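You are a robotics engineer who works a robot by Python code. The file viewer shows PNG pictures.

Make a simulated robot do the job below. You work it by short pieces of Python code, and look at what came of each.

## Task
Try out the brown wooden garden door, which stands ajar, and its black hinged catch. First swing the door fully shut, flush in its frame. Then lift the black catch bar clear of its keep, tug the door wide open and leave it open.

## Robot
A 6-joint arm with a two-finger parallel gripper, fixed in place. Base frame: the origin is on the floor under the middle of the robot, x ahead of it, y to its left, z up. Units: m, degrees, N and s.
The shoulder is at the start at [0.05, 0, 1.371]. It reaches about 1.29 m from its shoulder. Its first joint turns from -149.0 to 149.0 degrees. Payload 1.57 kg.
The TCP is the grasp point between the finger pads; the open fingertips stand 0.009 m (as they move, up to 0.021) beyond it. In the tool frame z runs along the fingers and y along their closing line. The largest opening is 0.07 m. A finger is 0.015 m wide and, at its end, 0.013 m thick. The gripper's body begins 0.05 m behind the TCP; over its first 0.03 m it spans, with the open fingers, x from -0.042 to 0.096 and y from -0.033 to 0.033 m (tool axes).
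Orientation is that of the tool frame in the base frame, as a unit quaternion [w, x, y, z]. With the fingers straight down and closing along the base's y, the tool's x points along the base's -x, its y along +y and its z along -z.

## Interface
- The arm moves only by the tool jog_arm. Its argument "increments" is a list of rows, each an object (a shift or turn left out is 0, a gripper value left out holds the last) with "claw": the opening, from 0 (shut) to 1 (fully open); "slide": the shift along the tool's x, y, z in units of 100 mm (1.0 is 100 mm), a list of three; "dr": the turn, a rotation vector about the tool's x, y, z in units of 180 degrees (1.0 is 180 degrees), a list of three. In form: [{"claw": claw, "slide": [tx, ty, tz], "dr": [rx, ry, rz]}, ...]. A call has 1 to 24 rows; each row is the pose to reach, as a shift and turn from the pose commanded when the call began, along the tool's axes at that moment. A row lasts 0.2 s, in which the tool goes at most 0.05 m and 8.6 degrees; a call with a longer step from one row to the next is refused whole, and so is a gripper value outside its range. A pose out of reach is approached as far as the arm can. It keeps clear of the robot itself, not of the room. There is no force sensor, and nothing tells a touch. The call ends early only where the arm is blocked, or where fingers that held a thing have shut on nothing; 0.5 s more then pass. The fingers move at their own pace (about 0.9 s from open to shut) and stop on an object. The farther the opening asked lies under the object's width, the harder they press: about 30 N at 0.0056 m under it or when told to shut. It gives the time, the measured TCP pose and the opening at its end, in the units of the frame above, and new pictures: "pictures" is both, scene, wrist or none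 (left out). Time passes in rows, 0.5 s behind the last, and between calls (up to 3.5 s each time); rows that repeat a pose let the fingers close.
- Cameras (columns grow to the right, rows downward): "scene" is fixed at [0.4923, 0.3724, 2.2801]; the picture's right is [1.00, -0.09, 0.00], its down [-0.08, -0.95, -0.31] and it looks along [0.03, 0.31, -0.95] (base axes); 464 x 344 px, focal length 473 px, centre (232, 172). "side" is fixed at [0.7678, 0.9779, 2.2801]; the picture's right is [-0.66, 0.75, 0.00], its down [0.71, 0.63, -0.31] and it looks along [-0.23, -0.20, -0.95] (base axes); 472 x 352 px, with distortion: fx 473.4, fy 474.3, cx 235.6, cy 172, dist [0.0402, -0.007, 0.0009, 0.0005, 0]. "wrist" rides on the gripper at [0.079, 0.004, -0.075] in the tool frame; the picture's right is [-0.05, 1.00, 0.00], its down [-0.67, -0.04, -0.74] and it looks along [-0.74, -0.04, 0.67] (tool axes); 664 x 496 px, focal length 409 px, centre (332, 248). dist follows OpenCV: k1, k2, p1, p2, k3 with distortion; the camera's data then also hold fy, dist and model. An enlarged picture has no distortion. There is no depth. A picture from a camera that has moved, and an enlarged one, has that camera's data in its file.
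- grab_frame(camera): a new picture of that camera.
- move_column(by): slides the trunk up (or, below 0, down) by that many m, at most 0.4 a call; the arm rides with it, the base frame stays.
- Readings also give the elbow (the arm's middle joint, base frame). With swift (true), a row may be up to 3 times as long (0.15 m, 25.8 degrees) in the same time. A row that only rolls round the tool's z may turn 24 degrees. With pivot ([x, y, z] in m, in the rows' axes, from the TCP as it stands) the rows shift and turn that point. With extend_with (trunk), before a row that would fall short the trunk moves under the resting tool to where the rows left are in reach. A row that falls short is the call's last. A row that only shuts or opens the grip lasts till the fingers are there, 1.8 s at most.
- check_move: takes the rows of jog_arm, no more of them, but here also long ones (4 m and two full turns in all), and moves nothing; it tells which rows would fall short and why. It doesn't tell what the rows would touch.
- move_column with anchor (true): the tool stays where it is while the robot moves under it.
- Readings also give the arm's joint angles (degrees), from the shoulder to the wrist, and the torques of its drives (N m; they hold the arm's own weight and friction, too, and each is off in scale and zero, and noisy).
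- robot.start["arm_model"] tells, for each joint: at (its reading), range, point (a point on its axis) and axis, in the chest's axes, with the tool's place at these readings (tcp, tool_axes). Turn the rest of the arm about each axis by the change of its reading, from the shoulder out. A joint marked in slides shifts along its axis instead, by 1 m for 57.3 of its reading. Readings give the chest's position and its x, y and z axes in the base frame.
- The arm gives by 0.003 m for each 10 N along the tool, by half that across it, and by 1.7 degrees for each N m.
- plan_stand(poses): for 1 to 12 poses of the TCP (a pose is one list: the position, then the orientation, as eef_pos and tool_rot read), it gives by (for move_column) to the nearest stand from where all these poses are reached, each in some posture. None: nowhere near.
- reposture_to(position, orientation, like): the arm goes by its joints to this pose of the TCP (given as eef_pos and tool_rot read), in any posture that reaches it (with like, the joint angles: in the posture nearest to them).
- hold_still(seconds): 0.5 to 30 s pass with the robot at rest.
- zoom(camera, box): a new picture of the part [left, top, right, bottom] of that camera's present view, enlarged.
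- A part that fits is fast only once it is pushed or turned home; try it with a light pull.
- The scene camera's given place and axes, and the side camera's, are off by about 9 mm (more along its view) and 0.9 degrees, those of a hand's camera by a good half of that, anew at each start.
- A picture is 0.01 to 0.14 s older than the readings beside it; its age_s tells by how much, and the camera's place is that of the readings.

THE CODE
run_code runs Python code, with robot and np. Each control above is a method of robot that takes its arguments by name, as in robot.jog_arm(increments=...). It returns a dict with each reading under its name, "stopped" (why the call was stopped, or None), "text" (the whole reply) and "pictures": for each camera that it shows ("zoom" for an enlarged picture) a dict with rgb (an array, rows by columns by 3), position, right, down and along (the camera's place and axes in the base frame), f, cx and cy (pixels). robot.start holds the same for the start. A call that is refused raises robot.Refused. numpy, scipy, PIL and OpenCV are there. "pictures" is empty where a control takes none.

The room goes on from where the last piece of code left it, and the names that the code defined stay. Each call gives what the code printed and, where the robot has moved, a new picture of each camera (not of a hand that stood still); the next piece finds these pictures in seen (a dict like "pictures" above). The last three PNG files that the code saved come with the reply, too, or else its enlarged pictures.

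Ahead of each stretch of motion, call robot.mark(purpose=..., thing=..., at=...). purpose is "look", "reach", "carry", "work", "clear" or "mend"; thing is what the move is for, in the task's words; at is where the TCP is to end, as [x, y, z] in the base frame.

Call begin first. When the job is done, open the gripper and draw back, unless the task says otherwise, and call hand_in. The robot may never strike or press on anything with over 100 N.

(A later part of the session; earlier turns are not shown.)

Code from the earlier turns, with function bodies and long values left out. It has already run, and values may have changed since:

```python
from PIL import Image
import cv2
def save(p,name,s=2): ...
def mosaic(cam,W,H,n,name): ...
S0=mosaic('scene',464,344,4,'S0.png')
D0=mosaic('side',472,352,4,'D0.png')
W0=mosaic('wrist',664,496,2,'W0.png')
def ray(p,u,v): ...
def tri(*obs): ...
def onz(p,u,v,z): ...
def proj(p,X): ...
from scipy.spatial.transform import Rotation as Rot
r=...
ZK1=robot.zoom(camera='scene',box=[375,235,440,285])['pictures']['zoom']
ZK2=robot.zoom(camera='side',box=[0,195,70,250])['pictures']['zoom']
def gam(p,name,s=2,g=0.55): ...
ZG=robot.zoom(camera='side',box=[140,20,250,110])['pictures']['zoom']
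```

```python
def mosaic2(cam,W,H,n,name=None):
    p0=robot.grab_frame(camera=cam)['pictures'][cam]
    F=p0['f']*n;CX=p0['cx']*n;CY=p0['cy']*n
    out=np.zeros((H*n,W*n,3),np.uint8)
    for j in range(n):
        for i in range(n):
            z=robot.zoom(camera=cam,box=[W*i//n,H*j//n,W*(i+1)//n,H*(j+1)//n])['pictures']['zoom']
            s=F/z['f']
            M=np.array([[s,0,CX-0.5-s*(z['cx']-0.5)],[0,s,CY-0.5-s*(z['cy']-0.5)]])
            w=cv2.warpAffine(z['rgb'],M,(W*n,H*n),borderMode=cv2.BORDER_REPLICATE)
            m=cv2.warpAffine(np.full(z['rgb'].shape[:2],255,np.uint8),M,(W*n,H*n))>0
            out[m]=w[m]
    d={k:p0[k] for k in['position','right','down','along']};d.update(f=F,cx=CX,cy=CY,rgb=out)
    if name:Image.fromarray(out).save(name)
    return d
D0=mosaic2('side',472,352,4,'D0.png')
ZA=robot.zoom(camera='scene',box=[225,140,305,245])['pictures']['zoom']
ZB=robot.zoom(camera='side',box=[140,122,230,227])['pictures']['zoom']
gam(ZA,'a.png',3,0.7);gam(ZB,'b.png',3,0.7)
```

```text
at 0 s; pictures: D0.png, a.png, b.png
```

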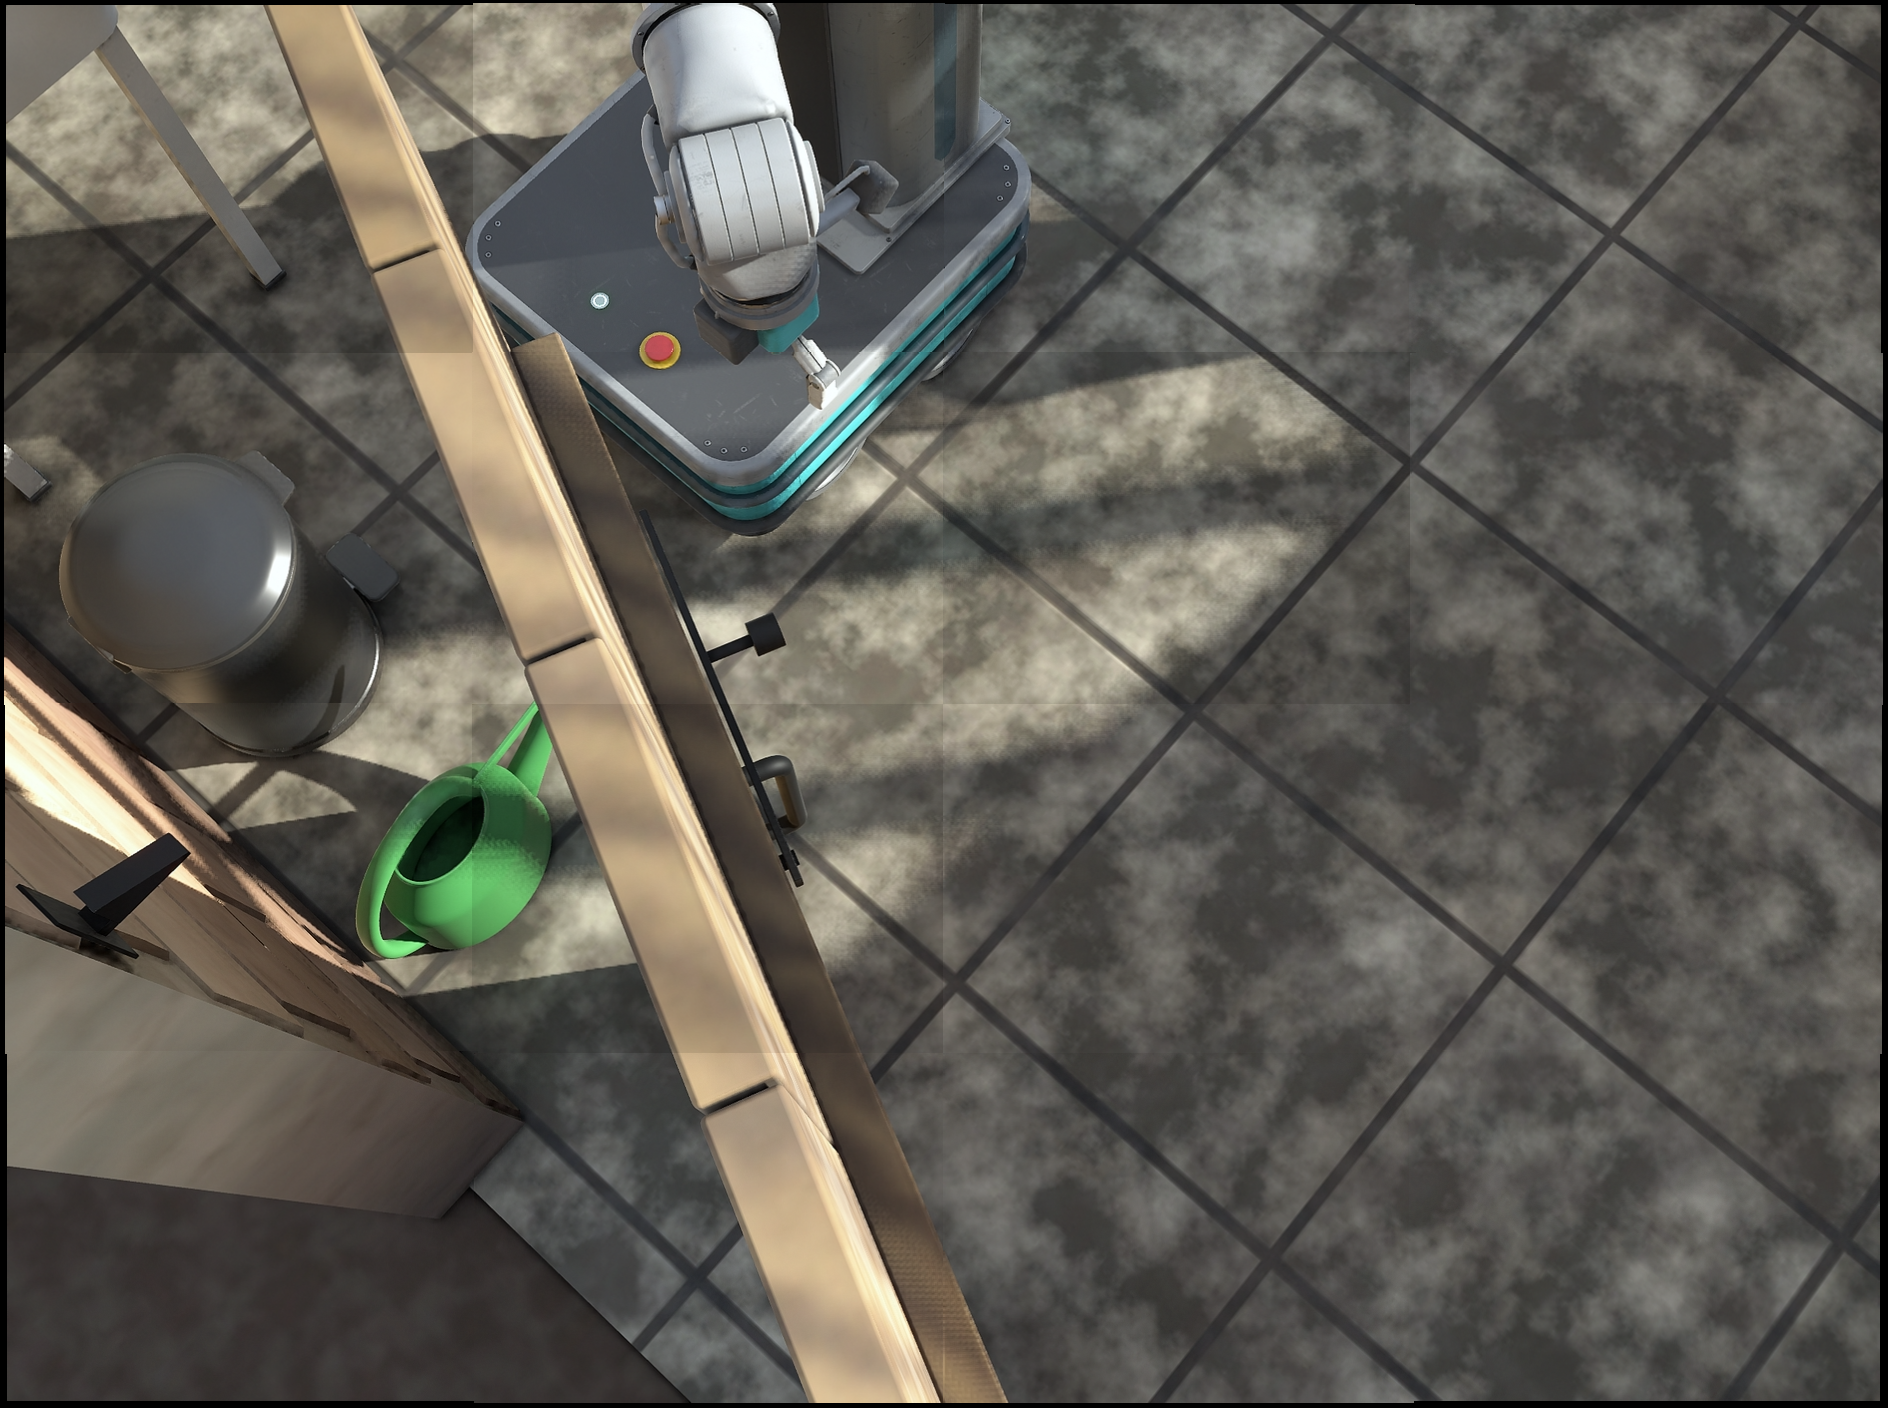

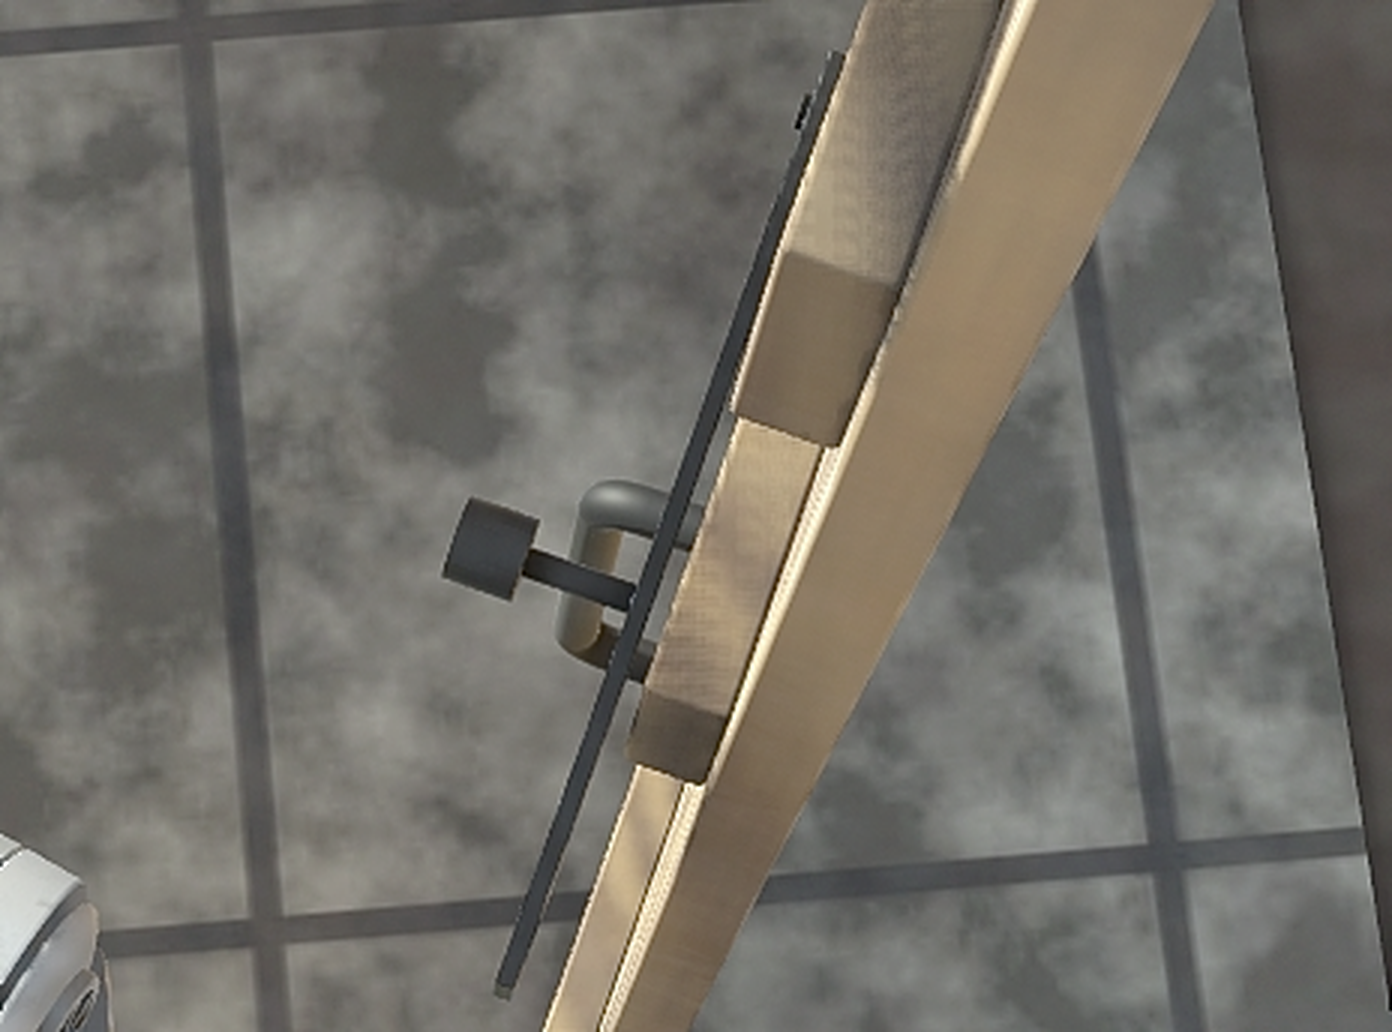

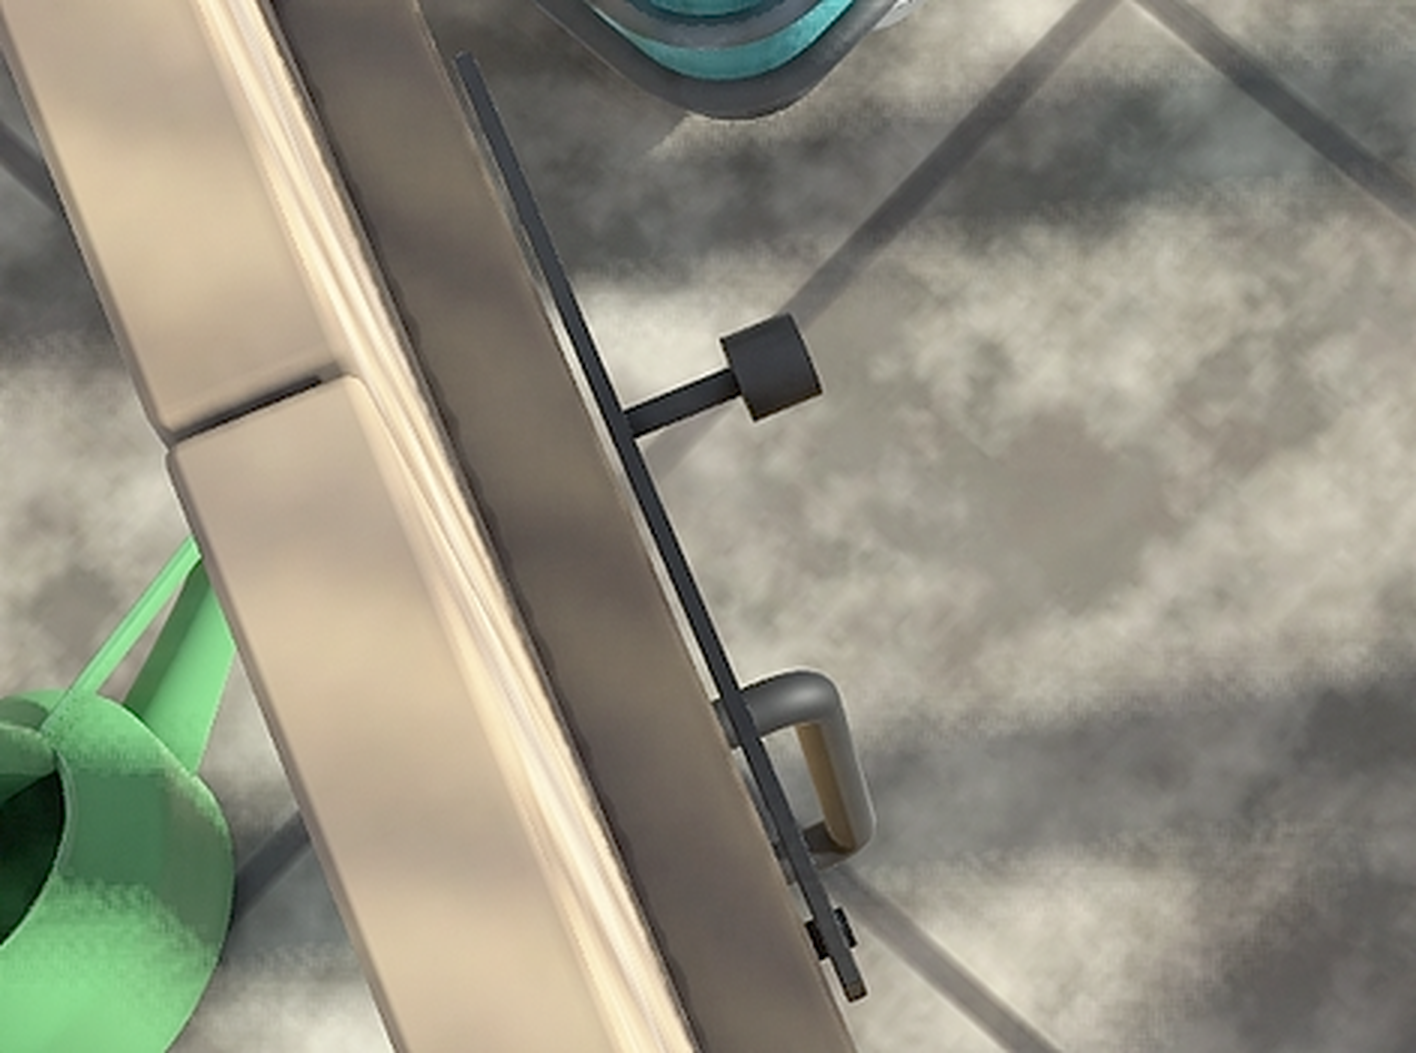

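```python
from scipy.optimize import least_squares
def sc(p,s):
    d=dict(p);d['f']=p['f']*s;d['cx']=p['cx']*s;d['cy']=p['cy']*s
    if 'fy' in d:d['fy']=p['fy']*s
    return d
def corr(p,c):
    B=np.array([p['right'],p['down'],p['along']]).T
    B2=B@Rot.from_rotvec(c[3:]).as_matrix()
    d=dict(p);d['position']=p['position']+B@c[:3];d['right'],d['down'],d['along']=B2.T
    return d
K1,K2,A3,B3=sc(ZK1,2),sc(ZK2,2),sc(ZA,3),sc(ZB,3)
OBS=[]  # name, cam, pic, u, v, sigma px
def ob(n,*l):
    for cam,p,u,v,s in l:OBS.append((n,cam,p,u,v,s))
for n,a,b in [('ktip+',(168,298),(614,238)),('ktip-',(186,401),(544,174)),('ktop+',(564,242),(307,428)),('ktop-',(584,351),(240,362)),('pl+',(706,156),(196,464)),('pl-',(750,364),(67,337)),('plb+',(461,250),(450,568))]:
    ob(n,(0,K1,*a,3),(1,K2,*b,3))
for i,(a,b) in enumerate([((514,968),(1192,711)),((885,937),(955,982)),((1251,908),(697,1279)),((856,572),(1270,1259)),((506,598),(1504,963)),((137,1000),(1409,464)),((152,626),(1715,696))]):
    ob('f%d'%i,(0,S0,*a,1.5),(1,D0,*b,1.5))
ob('fwall',(0,S0,1288,1133,3),(1,D0,523,1118,3),(2,W0,663,182,2))
ob('fsill',(0,S0,1364,1103,2),(1,D0,470,1188,2),(2,W0,666,235,2))
ob('knob',(0,A3,491,549,2),(1,B3,771,367,2),(2,W0,1172,830,2))
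ob('stem',(0,A3,633,597,3),(1,B3,628,425,3),(2,W0,1073,870,4))
ob('tip',(0,A3,505,985,3),(1,B3,463,55,3))
ob('tail',(0,A3,838,53,3),(1,B3,853,988,3))
ob('pivot',(0,A3,803,111,3),(1,B3,848,927,3))
ob('wrist',(0,S0,726,943,5),(1,D0,742,190,5))
ob('ledgetop',(0,S0,1096,661,2),(1,D0,557,333,2))
ob('hlow',(0,A3,578,634,5),(1,B3,855,832,5),(2,W0,1003,356,3))
KNOWN={'wrist':np.array([0.4157,0.5316,1.371])}
Rt0=Rot.from_quat([0,1,0,0]).as_matrix();P0=np.array(robot.start['eef_pos'])
def BA():
    names=sorted({o[0] for o in OBS})
    X0=[tri(*[(o[2],o[3],o[4]) for o in OBS if o[0]==n])[0] if n not in KNOWN else KNOWN[n] for n in names]
    def res(x):
        C=x[:18].reshape(3,6);g=x[18:23];X=dict(zip(names,x[23:].reshape(-1,3)));r=[]
        for i,k in enumerate([1,1,0.55]):
            r+=list(C[i,:3]/(k*np.array([.005,.005,.009])))+list(C[i,3:]/(k*np.radians(.55)))
        for n,cam,p,u,v,s in OBS:r+=list((proj(corr(p,C[cam]),X[n])-[u,v])/s)
        for n in names:
            if n[0]=='f':r.append(X[n][2]/0.002)
            if n in KNOWN:r+=list((X[n]-KNOWN[n])/0.001)
        w=corr(W0,C[2])
        for t,uv in [([g[0],-.0349,g[1]],(452,457)),([g[0],.0349,g[1]],(947,435)),([-g[0],-.0349,g[1]],(477,527)),([-g[0],.0349,g[1]],(927,507)),([g[2],-g[3],g[4]],(304,681)),([g[2],g[3],g[4]],(1122,652))]:
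            r+=list((proj(w,P0+Rt0@t)-uv)/4)
        r+=[(g[0]-.007)/.001,(g[1]-.008)/.0015,(g[2]-.009)/.003]
        r+=list((X['pl+']-X['plb+'])[:2]/0.0003)
        return np.array(r)
    s=least_squares(res,np.r_[np.zeros(18),[.0075,.009,.009,.045,-.02],np.ravel(X0)],x_scale=0.01)
    cov=np.linalg.inv(s.jac.T@s.jac);sd=np.sqrt(np.diag(cov))[23:].reshape(-1,3)
    print('cost',s.cost,len(s.fun)-len(s.x),'g',s.x[18:23])
    C=s.x[:18].reshape(3,6);print(C[:,:3],np.degrees(C[:,3:]))
    X=dict(zip(names,s.x[23:].reshape(-1,3)))
    for n,e in zip(names,sd):print(n,X[n],e)
    return C,X
C,X=BA()
d=X['tail']-X['tip'];print(np.degrees(np.arctan2(d[0],d[1])),np.linalg.norm(d))
Sc,Dc,Wc=corr(S0,C[0]),corr(D0,C[1]),corr(W0,C[2])
print('wall floor',onz(Sc,1131,43,0),onz(Sc,1186,390,0),onz(Sc,1308,1320,0),'hinge side corner',onz(Wc,1240,148,0))
```

```text
cost 42.55619229097806 58 g [ 0.0075  0.008   0.0088  0.0448 -0.028 ]
[[-0.0034  0.0002 -0.0106]
 [-0.0008  0.0055  0.0055]
 [-0.006  -0.0051 -0.0067]] [[-0.3557  0.6887  0.0355]
 [-0.5559  0.3067  0.1212]
 [ 0.5654  0.4029  0.3261]]
f0 [0.0486 0.778  0.0002] [0.0047 0.0048 0.002 ]
f1 [ 0.4996  0.7765 -0.0001] [0.0045 0.0039 0.002 ]
f2 [ 0.9507  0.775  -0.0009] [0.0049 0.0042 0.002 ]
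f3 [ 0.5016  1.2567 -0.0005] [0.0056 0.0046 0.002 ]
f4 [0.0488 1.2585 0.    ] [0.0058 0.0054 0.002 ]
f5 [-0.4018  0.7796  0.0001] [0.0055 0.0063 0.002 ]
f6 [-0.4005  1.2594 -0.0001] [0.0065 0.0069 0.002 ]
fsill [1.05   0.5167 0.0014] [0.0049 0.0043 0.002 ]
fwall [0.9552 0.5031 0.0003] [0.0049 0.0043 0.002 ]
hlow [0.5966 0.6939 0.9244] [0.0025 0.0019 0.003 ]
knob [0.5569 0.6557 1.1788] [0.0019 0.0013 0.0015]
ktip+ [0.8823 0.4824 1.1536] [0.0029 0.0022 0.0025]
ktip- [0.882  0.4643 1.1551] [0.0029 0.0022 0.0025]
ktop+ [0.9389 0.4822 1.1883] [0.0032 0.0024 0.0025]
ktop- [0.9388 0.4639 1.1879] [0.0032 0.0024 0.0025]
ledgetop [0.5885 0.6074 1.55  ] [0.0019 0.0014 0.0025]
pivot [0.6472 0.7633 1.1787] [0.0023 0.0017 0.0025]
pl+ [0.9499 0.49   1.2261] [0.0032 0.0024 0.0023]
pl- [0.9497 0.4561 1.2262] [0.0032 0.0025 0.0025]
plb+ [0.9499 0.4899 1.1156] [0.0032 0.0024 0.0027]
stem [0.5906 0.64   1.1783] [0.002  0.0014 0.0017]
tail [0.6575 0.7754 1.1856] [0.0024 0.0018 0.0025]
tip [0.5491 0.5462 1.1874] [0.0019 0.0014 0.0024]
wrist [0.4157 0.5321 1.3712] [0.001  0.0009 0.001 ]
25.306820288526374 0.2535494672811183
wall floor [0.9567 2.025  0.    ] [0.9628 1.4759 0.    ] [0.9467 0.2904 0.    ] hinge side corner [0.9521 1.4129 0.    ]
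at 0 s; pictures: none, as the robot has not moved
```

```python
H=np.array([0.948,1.383,0]);EZ=np.array([0,0,1.])
def un(th):
    t=np.radians(th);return np.array([-np.sin(t),-np.cos(t),0]),np.array([-np.cos(t),np.sin(t),0])
def door(th,s,n,z):
    u,nn=un(th);return H+s*u+n*nn+z*EZ
def todoor(th,P):
    u,nn=un(th);return np.array([(P-H)@u,(P-H)@nn,P[2]])
TH0=25.3
for k in['tip','tail','knob','stem','pivot','ledgetop','hlow']:print(k,todoor(TH0,X[k]))
def ondoor(p,u_,v_,th,n):
    o,d=ray(p,u_,v_);u,nn=un(th);return todoor(th,o+d*(n-(o-H)@nn)/(d@nn))
def ons(p,u_,v_,th,s):
    o,d=ray(p,u_,v_);u,nn=un(th);return todoor(th,o+d*(s-(o-H)@u)/(d@u))
def vline(*obs):
    A=[];b=[]
    for o in obs:
        p,d=ray(*o);m=np.array([-d[1],d[0]]);m/=np.linalg.norm(m);A.append(m);b.append(m@p[:2])
    return np.r_[np.linalg.lstsq(np.array(A),np.array(b),rcond=None)[0],0]
print('front edge',todoor(TH0,vline((Sc,1238,465),(Sc,983,1087),(Wc,858,770))),'back edge',todoor(TH0,vline((Sc,1305,488),(Sc,998,1092),(Wc,827,788),(Wc,718,0))))
Ac=corr(A3,C[0]);sl=todoor(TH0,X['ledgetop'])[0]
print('mid ledge',ons(Ac,645,692,TH0,sl),ons(Ac,628,760,TH0,sl),ons(Ac,725,716,TH0,sl),ondoor(Wc,935,748,TH0,-0.008))
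print('bar tip lower corner',ondoor(Wc,768,793,TH0,0.005),'bar upper/lower at right',ondoor(Wc,1320,940,TH0,0.005),ondoor(Wc,1320,874,TH0,0.005))
print('door top',ons(Sc,1238,465,TH0,0.875))
LT=0.1861;SH=np.array([0.05,0])
def oriD(th,al,ph):
    u,n=un(th);a,f=np.radians([al,ph]);e=np.cos(f)*u+np.sin(f)*EZ
    z=-(np.sin(a)*e+np.cos(a)*n);x=np.sin(a)*n-np.cos(a)*e
    return np.array([x,np.cross(z,x),z]).T
def joints(P,R):
    W=P-LT*R[:,2];d=W[:2]-SH;r=np.linalg.norm(d);a=np.r_[d/r,0];rt=np.array([a[1],-a[0],0]);z=R[:,2]
    q5=-np.degrees(np.arccos(z@a));q4=np.degrees(np.arctan2(-(z@rt),-z[2]))
    ax=Rot.from_rotvec(a*np.radians(q4)).apply(rt)
    x0=np.cross(ax,z)*-1
    q6=np.degrees(np.arctan2(np.cross(x0,R[:,0])@z,x0@R[:,0]))
    return np.array([-np.degrees(np.arctan2(d[1],d[0])),r,W[2],q4,q5,q6])
print(joints(P0,Rt0))
for th in[25.3,12,0]:print('push',th,joints(door(th,0.82,-0.01,1.28),oriD(th,38,52)))
for th in[0,15,30,45,60,65,67,69]:print('pull',th,joints(door(th,0.824,0.043,1.179),oriD(th,72,42)))
```

```text
tip [0.927  0.003  1.1874]
tail [0.6735 0.003  1.1856]
knob [0.8247 0.0427 1.1788]
stem [0.8245 0.0056 1.1783]
pivot [0.6888 0.0071 1.1787]
ledgetop [ 0.8548 -0.0064  1.55  ]
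hlow [0.7732 0.0232 0.9244]
front edge [ 0.8706 -0.0276  0.    ] back edge [ 0.867  -0.0473  0.    ]
mid ledge [ 0.8548 -0.0053  1.2157] [ 0.8548 -0.0061  1.1405] [ 0.8548 -0.0249  1.2201] [ 0.8525 -0.008   1.1379]
bar tip lower corner [0.9254 0.005  1.1691] bar upper/lower at right [0.7246 0.005  1.188 ] [0.7067 0.005  1.1654]
door top [ 0.875  -0.0293  1.8049]
[-55.4828   0.6455   1.371   -0.     -90.      55.4828]
push 25.3 [-58.2409   0.7483   1.3703 -56.7641 -62.2717 117.7987]
push 12 [-43.0124   0.7921   1.3703 -41.436  -40.3253  93.9387]
push 0 [-32.8958   0.9067   1.3703 -12.7429 -29.8281  59.3653]
pull 0 [-28.1921   0.9048   1.2974  36.8499 -52.6806  23.4218]
pull 15 [-41.2817   0.7367   1.2974  12.0032 -40.5873  58.8106]
pull 30 [-61.1867   0.6913   1.2974 -26.9525 -45.5552 110.4374]
pull 45 [-79.0028   0.793    1.2974 -45.6695 -65.5997 142.4739]
pull 60 [-88.8319   0.9925   1.2974 -50.2323 -84.1814 159.6287]
pull 65 [-90.5611   1.0703   1.2974 -50.4746 -89.3653 163.9276]
pull 67 [-91.0833   1.1024   1.2974 -50.4651 -91.3108 165.5329]
pull 69 [-91.5191   1.1348   1.2974 -50.4042 -93.1886 167.0855]
at 0 s; pictures: none, as the robot has not moved
```

```python
from scipy.spatial.transform import Slerp
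Pc,Rc=P0.copy(),Rt0.copy();WZ=P0[2]+LT
def rows_of(path,P=None,R=None):
    P=Pc if P is None else P;R=Rc if R is None else R
    out=[];lp,lr=P,R;mx=[0,0]
    for p,r,c in path:
        row={'slide':[float(v) for v in R.T@(p-P)*10],'dr':[float(v) for v in Rot.from_matrix(R.T@r).as_rotvec()/np.pi]}
        if c is not None:row['claw']=float(c)
        mx=[max(mx[0],np.linalg.norm(p-lp)),max(mx[1],np.degrees(Rot.from_matrix(lr.T@r).magnitude()))];lp,lr=p,r
        out.append(row)
    print('rows',len(out),'max step',np.round(mx,4))
    return out
def q2R(q):return Rot.from_quat([q[1],q[2],q[3],q[0]]).as_matrix()
def go(path,**k):
    global Pc,Rc,last
    last=robot.jog_arm(increments=rows_of(path),**k)
    Pc,Rc=path[-1][0].copy(),path[-1][1].copy()
    print(last['text']);print('err',np.array(last['eef_pos'])-Pc,np.degrees(Rot.from_matrix(q2R(last['tool_rot'])@Rc.T).as_rotvec()))
    return last
def grid(xr,yr,zr,n=5):
    return np.array(np.meshgrid(np.linspace(*xr,n*2),np.linspace(*yr,n),np.linspace(*zr,n))).reshape(3,-1).T
def boxd(Q,lo,hi):return np.linalg.norm(np.maximum(0,np.maximum(np.array(lo)-Q,Q-np.array(hi))),axis=1)
def clear(P,R,w,th,lift=0):
    tipz=0.021-0.012*(w/0.07)**2
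    fing=np.vstack([grid((-.008,.008),(s*w/2,s*(w/2+.014)),(-.03,tipz)) for s in(1,-1)]+[grid((-.009,.009),(s*w/2,s*(w/2+.019)),(tipz-.044,tipz-.028)) for s in(1,-1)])
    body=np.vstack([grid((-.042,.03),(-.033,.033),(-.08,-.05)),grid((.03,.1),(-.02,.025),(-.11,-.055)),grid((-.043,.043),(-.043,.043),(-.15,-.08))])
    W=P-LT*R[:,2];a=np.r_[W[:2]-SH,0];a/=np.linalg.norm(a)
    parts={'fing':(P+fing@R.T,0),'body':(P+body@R.T,0),'wrist':(W[None],.062),'arm':(W-np.outer(np.linspace(0,.6,31),a),.05)}
    u,n=un(th);out={}
    for k,(Q,rad) in parts.items():
        D=np.c_[(Q-H)@u,(Q-H)@n,Q[:,2]]
        e={'plank':boxd(D,(0,-.05,0),(.872,-.028,1.81)),'ledge':boxd(D,(0,-.03,1.138),(.856,-.006,1.22)),'topledge':boxd(D,(0,-.03,1.47),(.856,-.006,1.55)),
           'bar':boxd(D,(.67,0,1.168),(.928,.006,1.188+lift*1.75)),'knob':boxd(D,(.8137,.006,1.168+lift),(.8357,.052,1.19+lift)),'handle':boxd(D,(.765,-.03,.91),(.782,.032,1.1)),
           'wall':boxd(Q,(.946,-1,0),(1.2,.503,2)),'keep':boxd(Q,(.882,.462,1.15),(.95,.484,1.19))}
        m=min(e,key=lambda j:e[j].min());out[k]=(m,round(float(e[m].min()-rad),3))
    return out
def ss(t):t=np.clip(t,0,1);return t*t*(3-2*t)
def trap(N,a=0.25,b=0.25):
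    t=(np.arange(N*20)+.5)/(N*20);v=np.minimum(1,np.minimum(t/a,(1-t)/b));c=np.cumsum(v)/v.sum();return c[19::20]
def fixz(P,R):
    P=P.copy();P[2]=WZ+LT*R[2,2];return P
def slerp(R0,R1,t):return Slerp([0,1],Rot.from_matrix([R0,R1]))(float(np.clip(t,0,1))).as_matrix()
SP=0.785
def pushpose(th,gap=0):
    f=np.clip(th/TH0,0,1.1);al=38+7*f;ph=52-7*f;R=oriD(th,al,ph);a=np.radians(al)
    return fixz(door(th,SP,-0.028+0.021*np.cos(a)+0.0075*np.sin(a)+gap,0),R),R
P1,R1=pushpose(TH0+0.9)
reach=[]
for i,t in enumerate(trap(13,.2,.25)):
    R=slerp(Rc,R1,t);Wp=(1-t)*(Pc-LT*Rc[:,2])+t*(P1-LT*R1[:,2]);P=fixz(Wp+LT*R[:,2],R);c=max(0,1-(i+1)/7)
    reach.append((P,R,c));print(P,joints(P,R),clear(P,R,min(1,c+.3)*.07,TH0))
print(robot.check_move(increments=rows_of(reach))['text'])
push=[(*pushpose((TH0+0.9)*(1-t)+0.15*t),0) for t in trap(22,.25,.4)]
for th in(25,12,0):print(pushpose(th)[0],clear(*pushpose(th),0,th))
print(robot.check_move(increments=rows_of(reach[1::2]+push[1::2]))['text'])
```

```text
[0.4197 0.5361 1.1849] [-55.5478   0.6477   1.371   -0.4717 -88.9252  56.3412] {'fing': ('bar', 0.12), 'body': ('bar', 0.098), 'wrist': ('plank', 0.129), 'arm': ('plank', 0.141)}
[0.4315 0.5486 1.1855] [-55.74     0.6544   1.371   -1.9926 -85.7486  58.9716] {'fing': ('bar', 0.11), 'body': ('bar', 0.091), 'wrist': ('plank', 0.125), 'arm': ('plank', 0.137)}
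[0.4509 0.5677 1.1879] [-56.0421   0.6651   1.371   -4.7952 -80.795   63.4218] {'fing': ('knob', 0.087), 'body': ('bar', 0.083), 'wrist': ('plank', 0.12), 'arm': ('plank', 0.132)}
[0.4719 0.5869 1.1925] [-56.356    0.6766   1.371   -8.3199 -75.7545  68.5513] {'fing': ('knob', 0.059), 'body': ('bar', 0.077), 'wrist': ('plank', 0.115), 'arm': ('plank', 0.127)}
[0.493  0.6045 1.1991] [-56.6595   0.6881   1.371  -12.4219 -71.0701  74.1167] {'fing': ('knob', 0.033), 'body': ('bar', 0.073), 'wrist': ('plank', 0.111), 'arm': ('plank', 0.123)}
[0.5137 0.6203 1.2075] [-56.9529   0.6996   1.371  -17.1458 -66.82    80.1874] {'fing': ('knob', 0.015), 'body': ('plank', 0.074), 'wrist': ('plank', 0.107), 'arm': ('plank', 0.119)}
[0.5339 0.6345 1.2177] [-57.2368   0.7112   1.371  -22.5229 -63.0937  86.8149] {'fing': ('knob', 0.013), 'body': ('plank', 0.064), 'wrist': ('plank', 0.105), 'arm': ('plank', 0.117)}
[0.5532 0.6468 1.2295] [-57.5116   0.7227   1.371  -28.554  -59.99    94.0167] {'fing': ('knob', 0.013), 'body': ('plank', 0.056), 'wrist': ('plank', 0.103), 'arm': ('plank', 0.115)}
[0.5713 0.6573 1.2426] [-57.7777   0.7343   1.371  -35.1902 -57.6101 101.758 ] {'fing': ('ledge', 0.018), 'body': ('plank', 0.05), 'wrist': ('plank', 0.102), 'arm': ('plank', 0.114)}
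[0.5879 0.6659 1.2567] [-58.0331   0.7458   1.371  -42.2461 -56.0567 109.8558] {'fing': ('ledge', 0.015), 'body': ('plank', 0.045), 'wrist': ('plank', 0.102), 'arm': ('plank', 0.114)}
[0.5998 0.6715 1.2683] [-58.2261   0.7548   1.371  -47.9465 -55.4459 116.336 ] {'fing': ('plank', 0.019), 'body': ('plank', 0.041), 'wrist': ('plank', 0.102), 'arm': ('plank', 0.114)}
[0.6064 0.6743 1.2755] [-58.3397   0.7601   1.371  -51.4117 -55.3382 120.259 ] {'fing': ('plank', 0.014), 'body': ('plank', 0.039), 'wrist': ('plank', 0.103), 'arm': ('plank', 0.115)}
[0.6085 0.6752 1.278 ] [-58.3773   0.7619   1.371  -52.5689 -55.3458 121.5672] {'fing': ('plank', 0.012), 'body': ('plank', 0.038), 'wrist': ('plank', 0.103), 'arm': ('plank', 0.115)}
rows 13 max step [0.0288 7.3542]
every row is in reach
[0.6233 0.6682 1.278 ] {'fing': ('plank', 0.0), 'body': ('plank', 0.026), 'wrist': ('plank', 0.09), 'arm': ('plank', 0.102)}
[0.7919 0.6136 1.2787] {'fing': ('plank', 0.0), 'body': ('plank', 0.031), 'wrist': ('plank', 0.098), 'arm': ('plank', 0.11)}
[0.9548 0.598  1.2807] {'fing': ('plank', 0.0), 'body': ('wall', 0.029), 'wrist': ('wall', 0.078), 'arm': ('wall', 0.09)}
rows 17 max step [ 0.0561 14.7084]
every row is in reach
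at 0 s; pictures: scene, wrist, side
```

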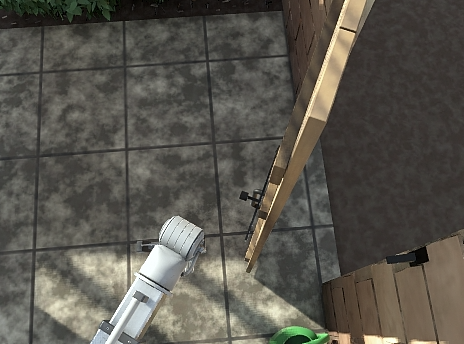

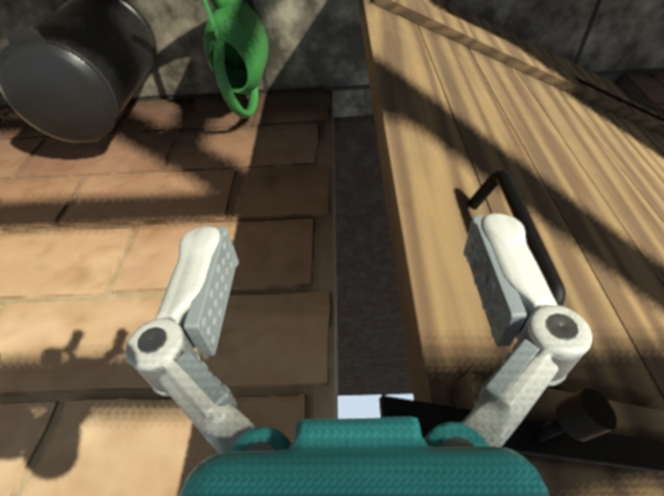

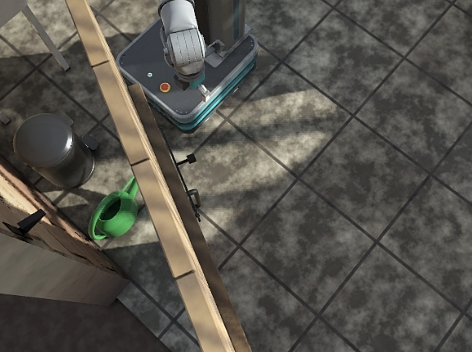

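```python
reach=[];mn=1
for i,t in enumerate(trap(13,.2,.25)):
    R=slerp(Rc,R1,t);tw=t**2.2;Wp=(1-tw)*(Pc-LT*Rc[:,2])+tw*(P1-LT*R1[:,2]);P=fixz(Wp+LT*R[:,2],R);c=max(0,1-(i+1)/6)
    reach.append((P,R,c));cl=clear(P,R,min(1,c+.4)*.07,TH0);print(cl['fing'],cl['body']);mn=min(mn,cl['fing'][1])
assert mn>0.008
robot.mark(purpose='reach',thing='garden door',at=[float(v) for v in P1])
go(reach);
```

```text
('bar', 0.12) ('bar', 0.098)
('bar', 0.11) ('bar', 0.093)
('bar', 0.094) ('bar', 0.087)
('bar', 0.075) ('bar', 0.082)
('bar', 0.054) ('bar', 0.08)
('bar', 0.037) ('plank', 0.074)
('bar', 0.026) ('plank', 0.063)
('bar', 0.022) ('plank', 0.054)
('ledge', 0.014) ('plank', 0.047)
('ledge', 0.012) ('plank', 0.042)
('ledge', 0.017) ('plank', 0.04)
('plank', 0.014) ('plank', 0.039)
('plank', 0.013) ('plank', 0.038)
rows 13 max step [0.0291 7.3542]
time: 3.0
eef_pos: [0.6089, 0.6754, 1.2778]
tool_rot: [0.423, 0.335, 0.798, 0.267]
width: 0.0001
joint angles: [-58.4, 0.0, 8.4, 7.7, -52.7, -55.3, 121.6]
joint torques: [-0.32, -0.01, -0.41, -0.56, -1.22, 0.39, 0.06]
elbow: [0.398, 0.5634, 1.3721]
joints allow a turn about the tool's z of: [50.0, -290.0]
trunk travel left (down, up): [-0.866, 0.104]
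chest position: [-0.0007, 0.0, 1.3711]
chest axes: [[1.0, 0.0, -0.0001], [0.0, 1.0, 0.0], [0.0001, 0.0, 1.0]]
err [ 0.0004  0.0002 -0.0002] [-0.038  -0.0596  0.0982]
at 3 s; pictures: scene, wrist, side
```

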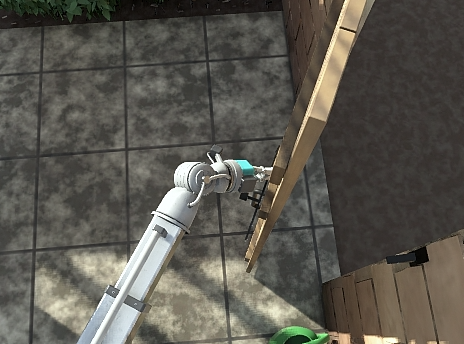

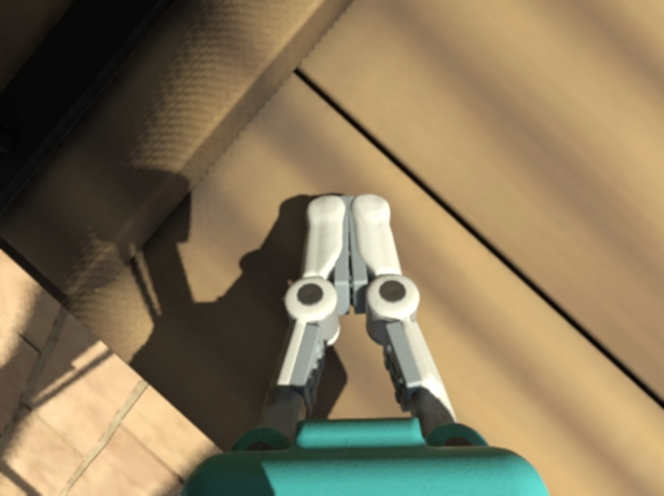

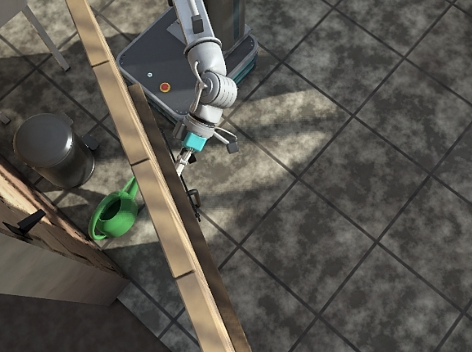

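```python
from PIL import ImageDraw
def overlay(p,ci,pts,name,s=3,g=0.75):
    im=Image.fromarray((255*(p['rgb']/255.)**g).astype(np.uint8));im=im.resize((im.width*s,im.height*s),Image.LANCZOS)
    q=corr(sc(p,s),C[ci]);d=ImageDraw.Draw(im)
    for P in pts:
        u,v=proj(q,P);d.ellipse([u-3,v-3,u+3,v+3],fill=(255,0,0))
    im.save(name);return sc(p,s)
Pm=np.array(last['eef_pos'])
pts=[Pm+Rc@np.array(t) for t in[(0,0,0.021),(0,0,0),(0,0,-.05),(0,0,-LT),(.0088,.01,-.016),(.0088,-.01,-.016),(-.0088,.01,-.016),(-.0088,-.01,-.016)]]
A1=overlay(robot.zoom(camera='scene',box=[205,140,290,210])['pictures']['zoom'],0,pts,'a.png')
B1=overlay(robot.zoom(camera='side',box=[150,115,235,185])['pictures']['zoom'],1,pts,'b.png')
W1=overlay(seen['wrist'],2,pts+[door(TH0,.855,-.028,1.219),door(TH0,.87,-.028,1.25),door(TH0,.8,-.028,1.219),door(TH0,.8,.005,1.188)],'w.png',2)
```

```text
at 3 s; pictures: a.png, b.png, w.png
```

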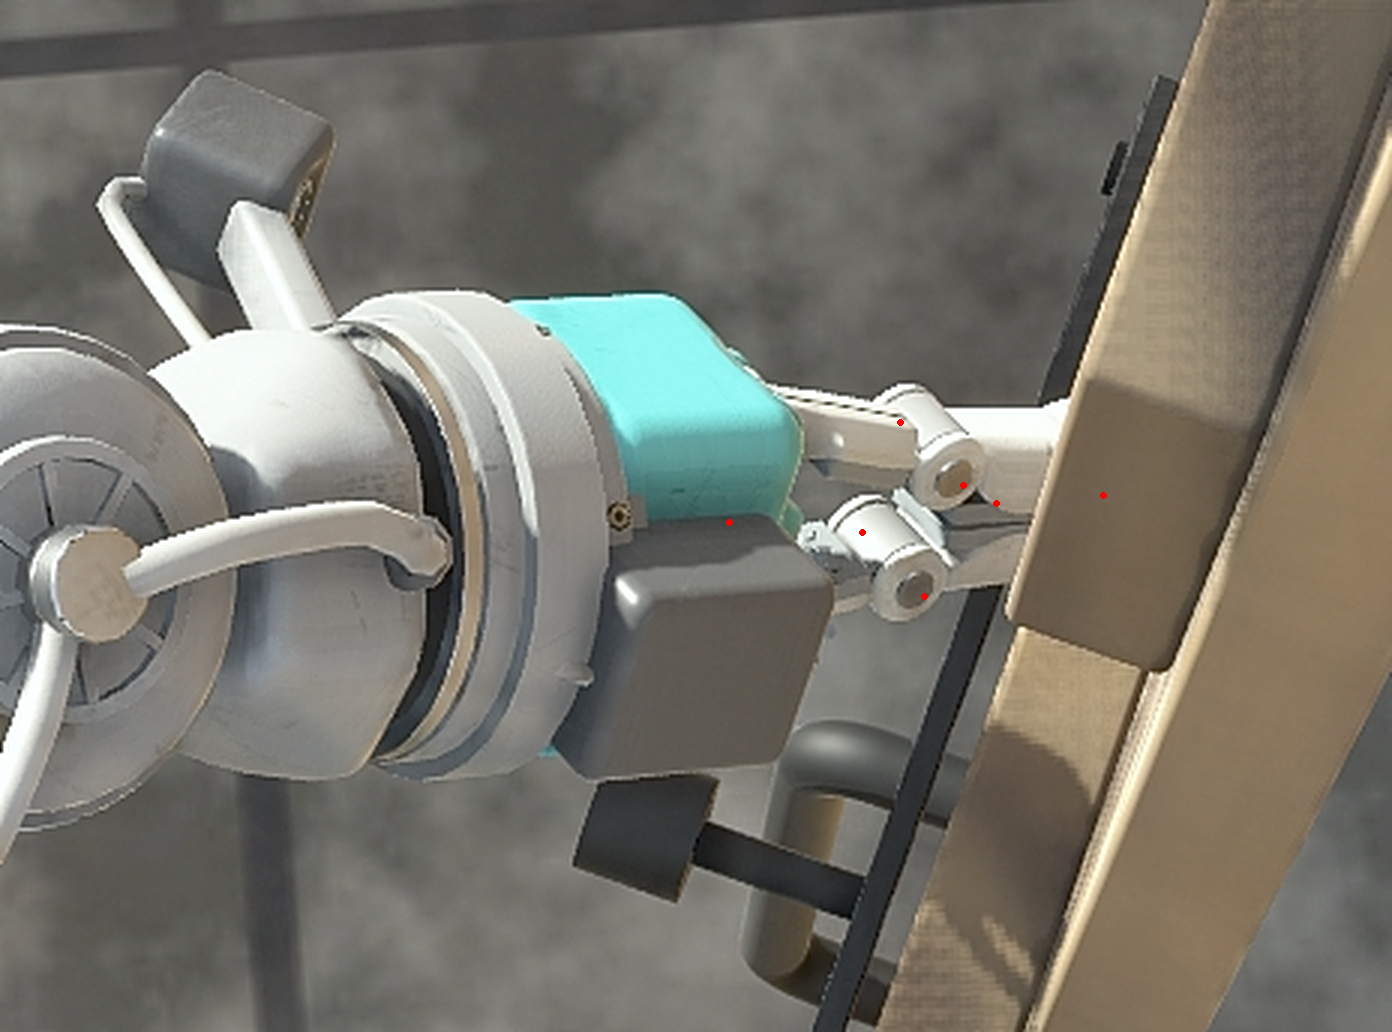

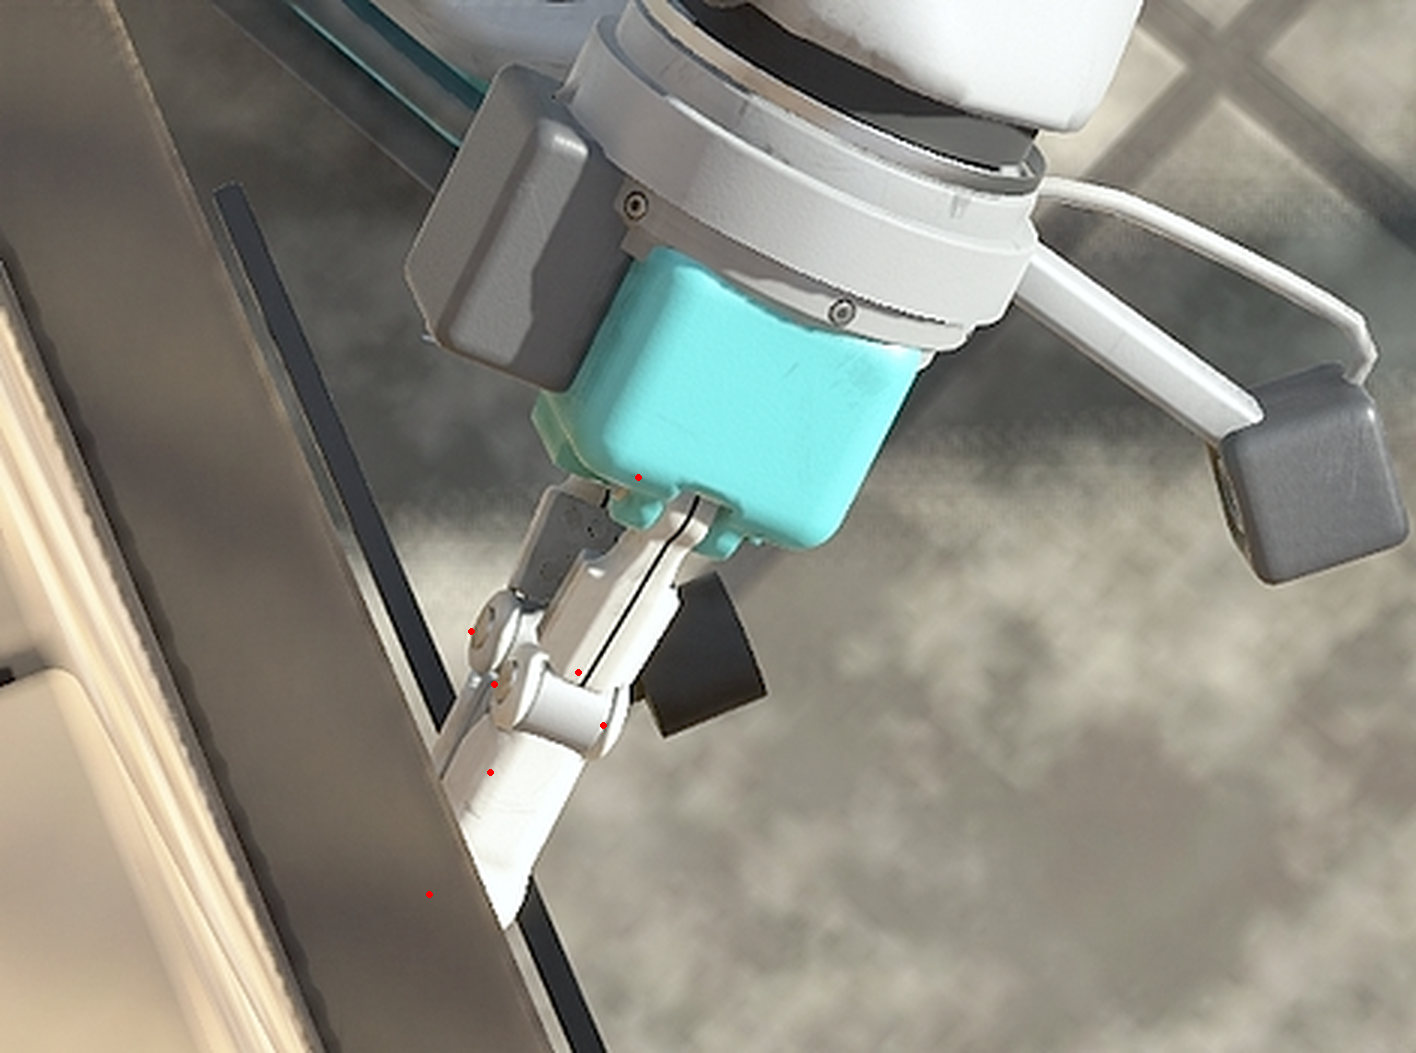

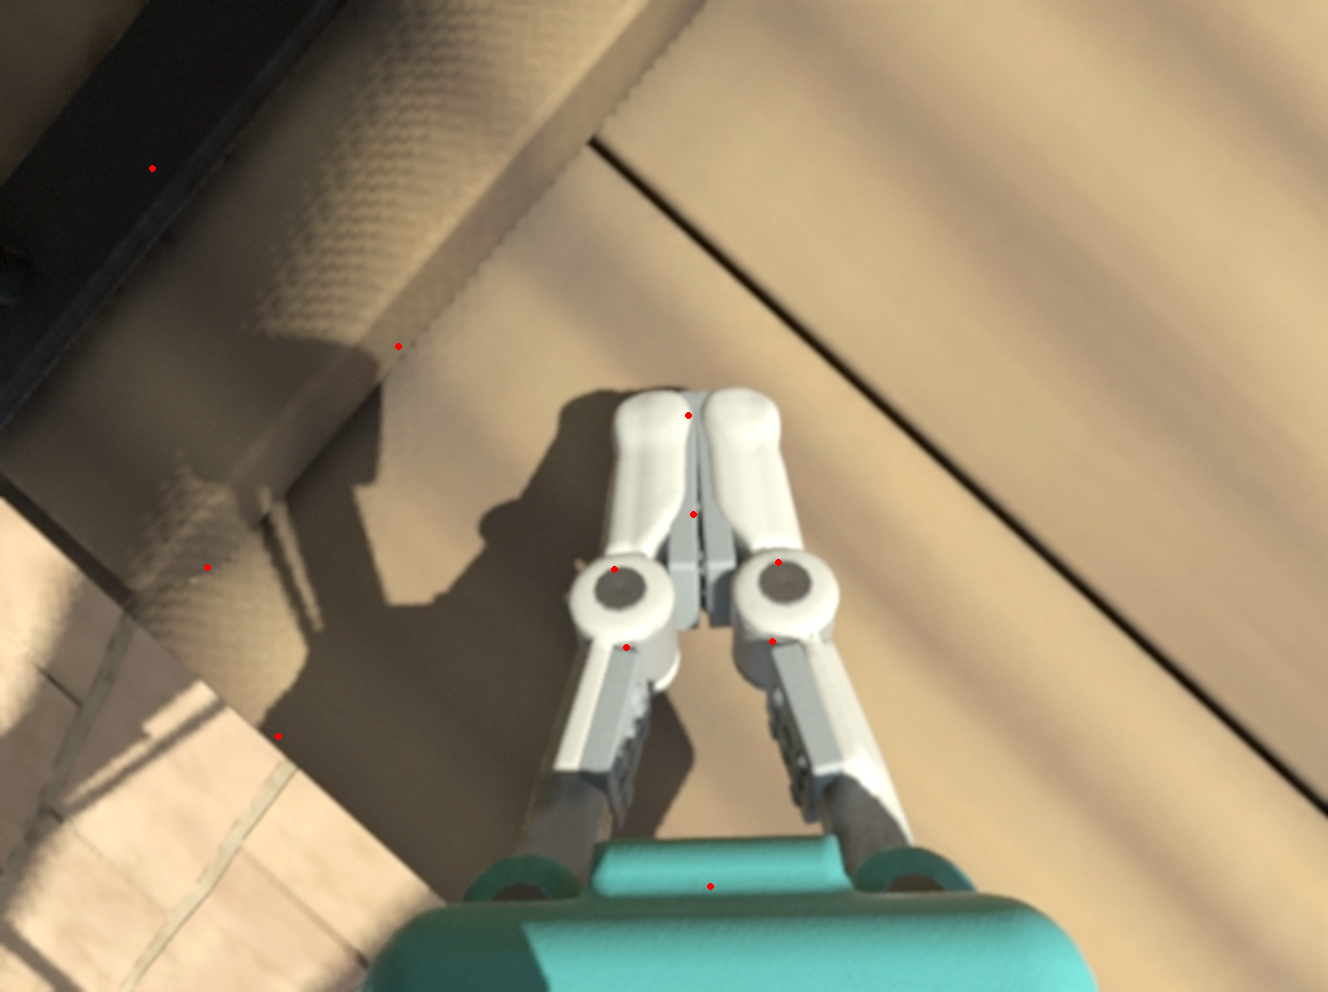

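```python
Pm1,Rm1=Pm.copy(),Rc.copy()
push=[(*pushpose((TH0+0.9)*(1-t)+0.05*t),0) for t in trap(24,.25,.45)]
robot.mark(purpose='work',thing='garden door',at=[float(v) for v in push[-1][0]])
go(push)
A2=overlay(robot.zoom(camera='scene',box=[365,190,455,275])['pictures']['zoom'],0,[door(0,.8247,.0427,1.179)],'a.png')
B2=overlay(robot.zoom(camera='side',box=[0,190,100,290])['pictures']['zoom'],1,[door(0,.8247,.0427,1.179)],'b.png')
```

```text
rows 24 max step [0.0229 1.491 ]
time: 8.0
eef_pos: [0.95, 0.5992, 1.2805]
tool_rot: [0.412, 0.145, 0.851, 0.292]
width: 0.0001
joint angles: [-35.0, 0.0, 13.0, 12.3, -16.1, -30.7, 63.5]
joint torques: [3.51, -0.01, 16.18, 16.03, -1.14, 2.42, -0.07]
elbow: [0.7246, 0.4701, 1.3732]
joints allow a turn about the tool's z of: [110.0, -230.0]
trunk travel left (down, up): [-0.866, 0.104]
chest position: [-0.0008, -0.0011, 1.3717]
chest axes: [[1.0, 0.0, 0.0008], [0.0, 1.0, 0.0], [-0.0008, 0.0, 1.0]]
err [-0.0042  0.0012 -0.0002] [ 0.0357  0.3737 -0.1073]
at 8 s; pictures: scene, wrist, side, a.png, b.png
```

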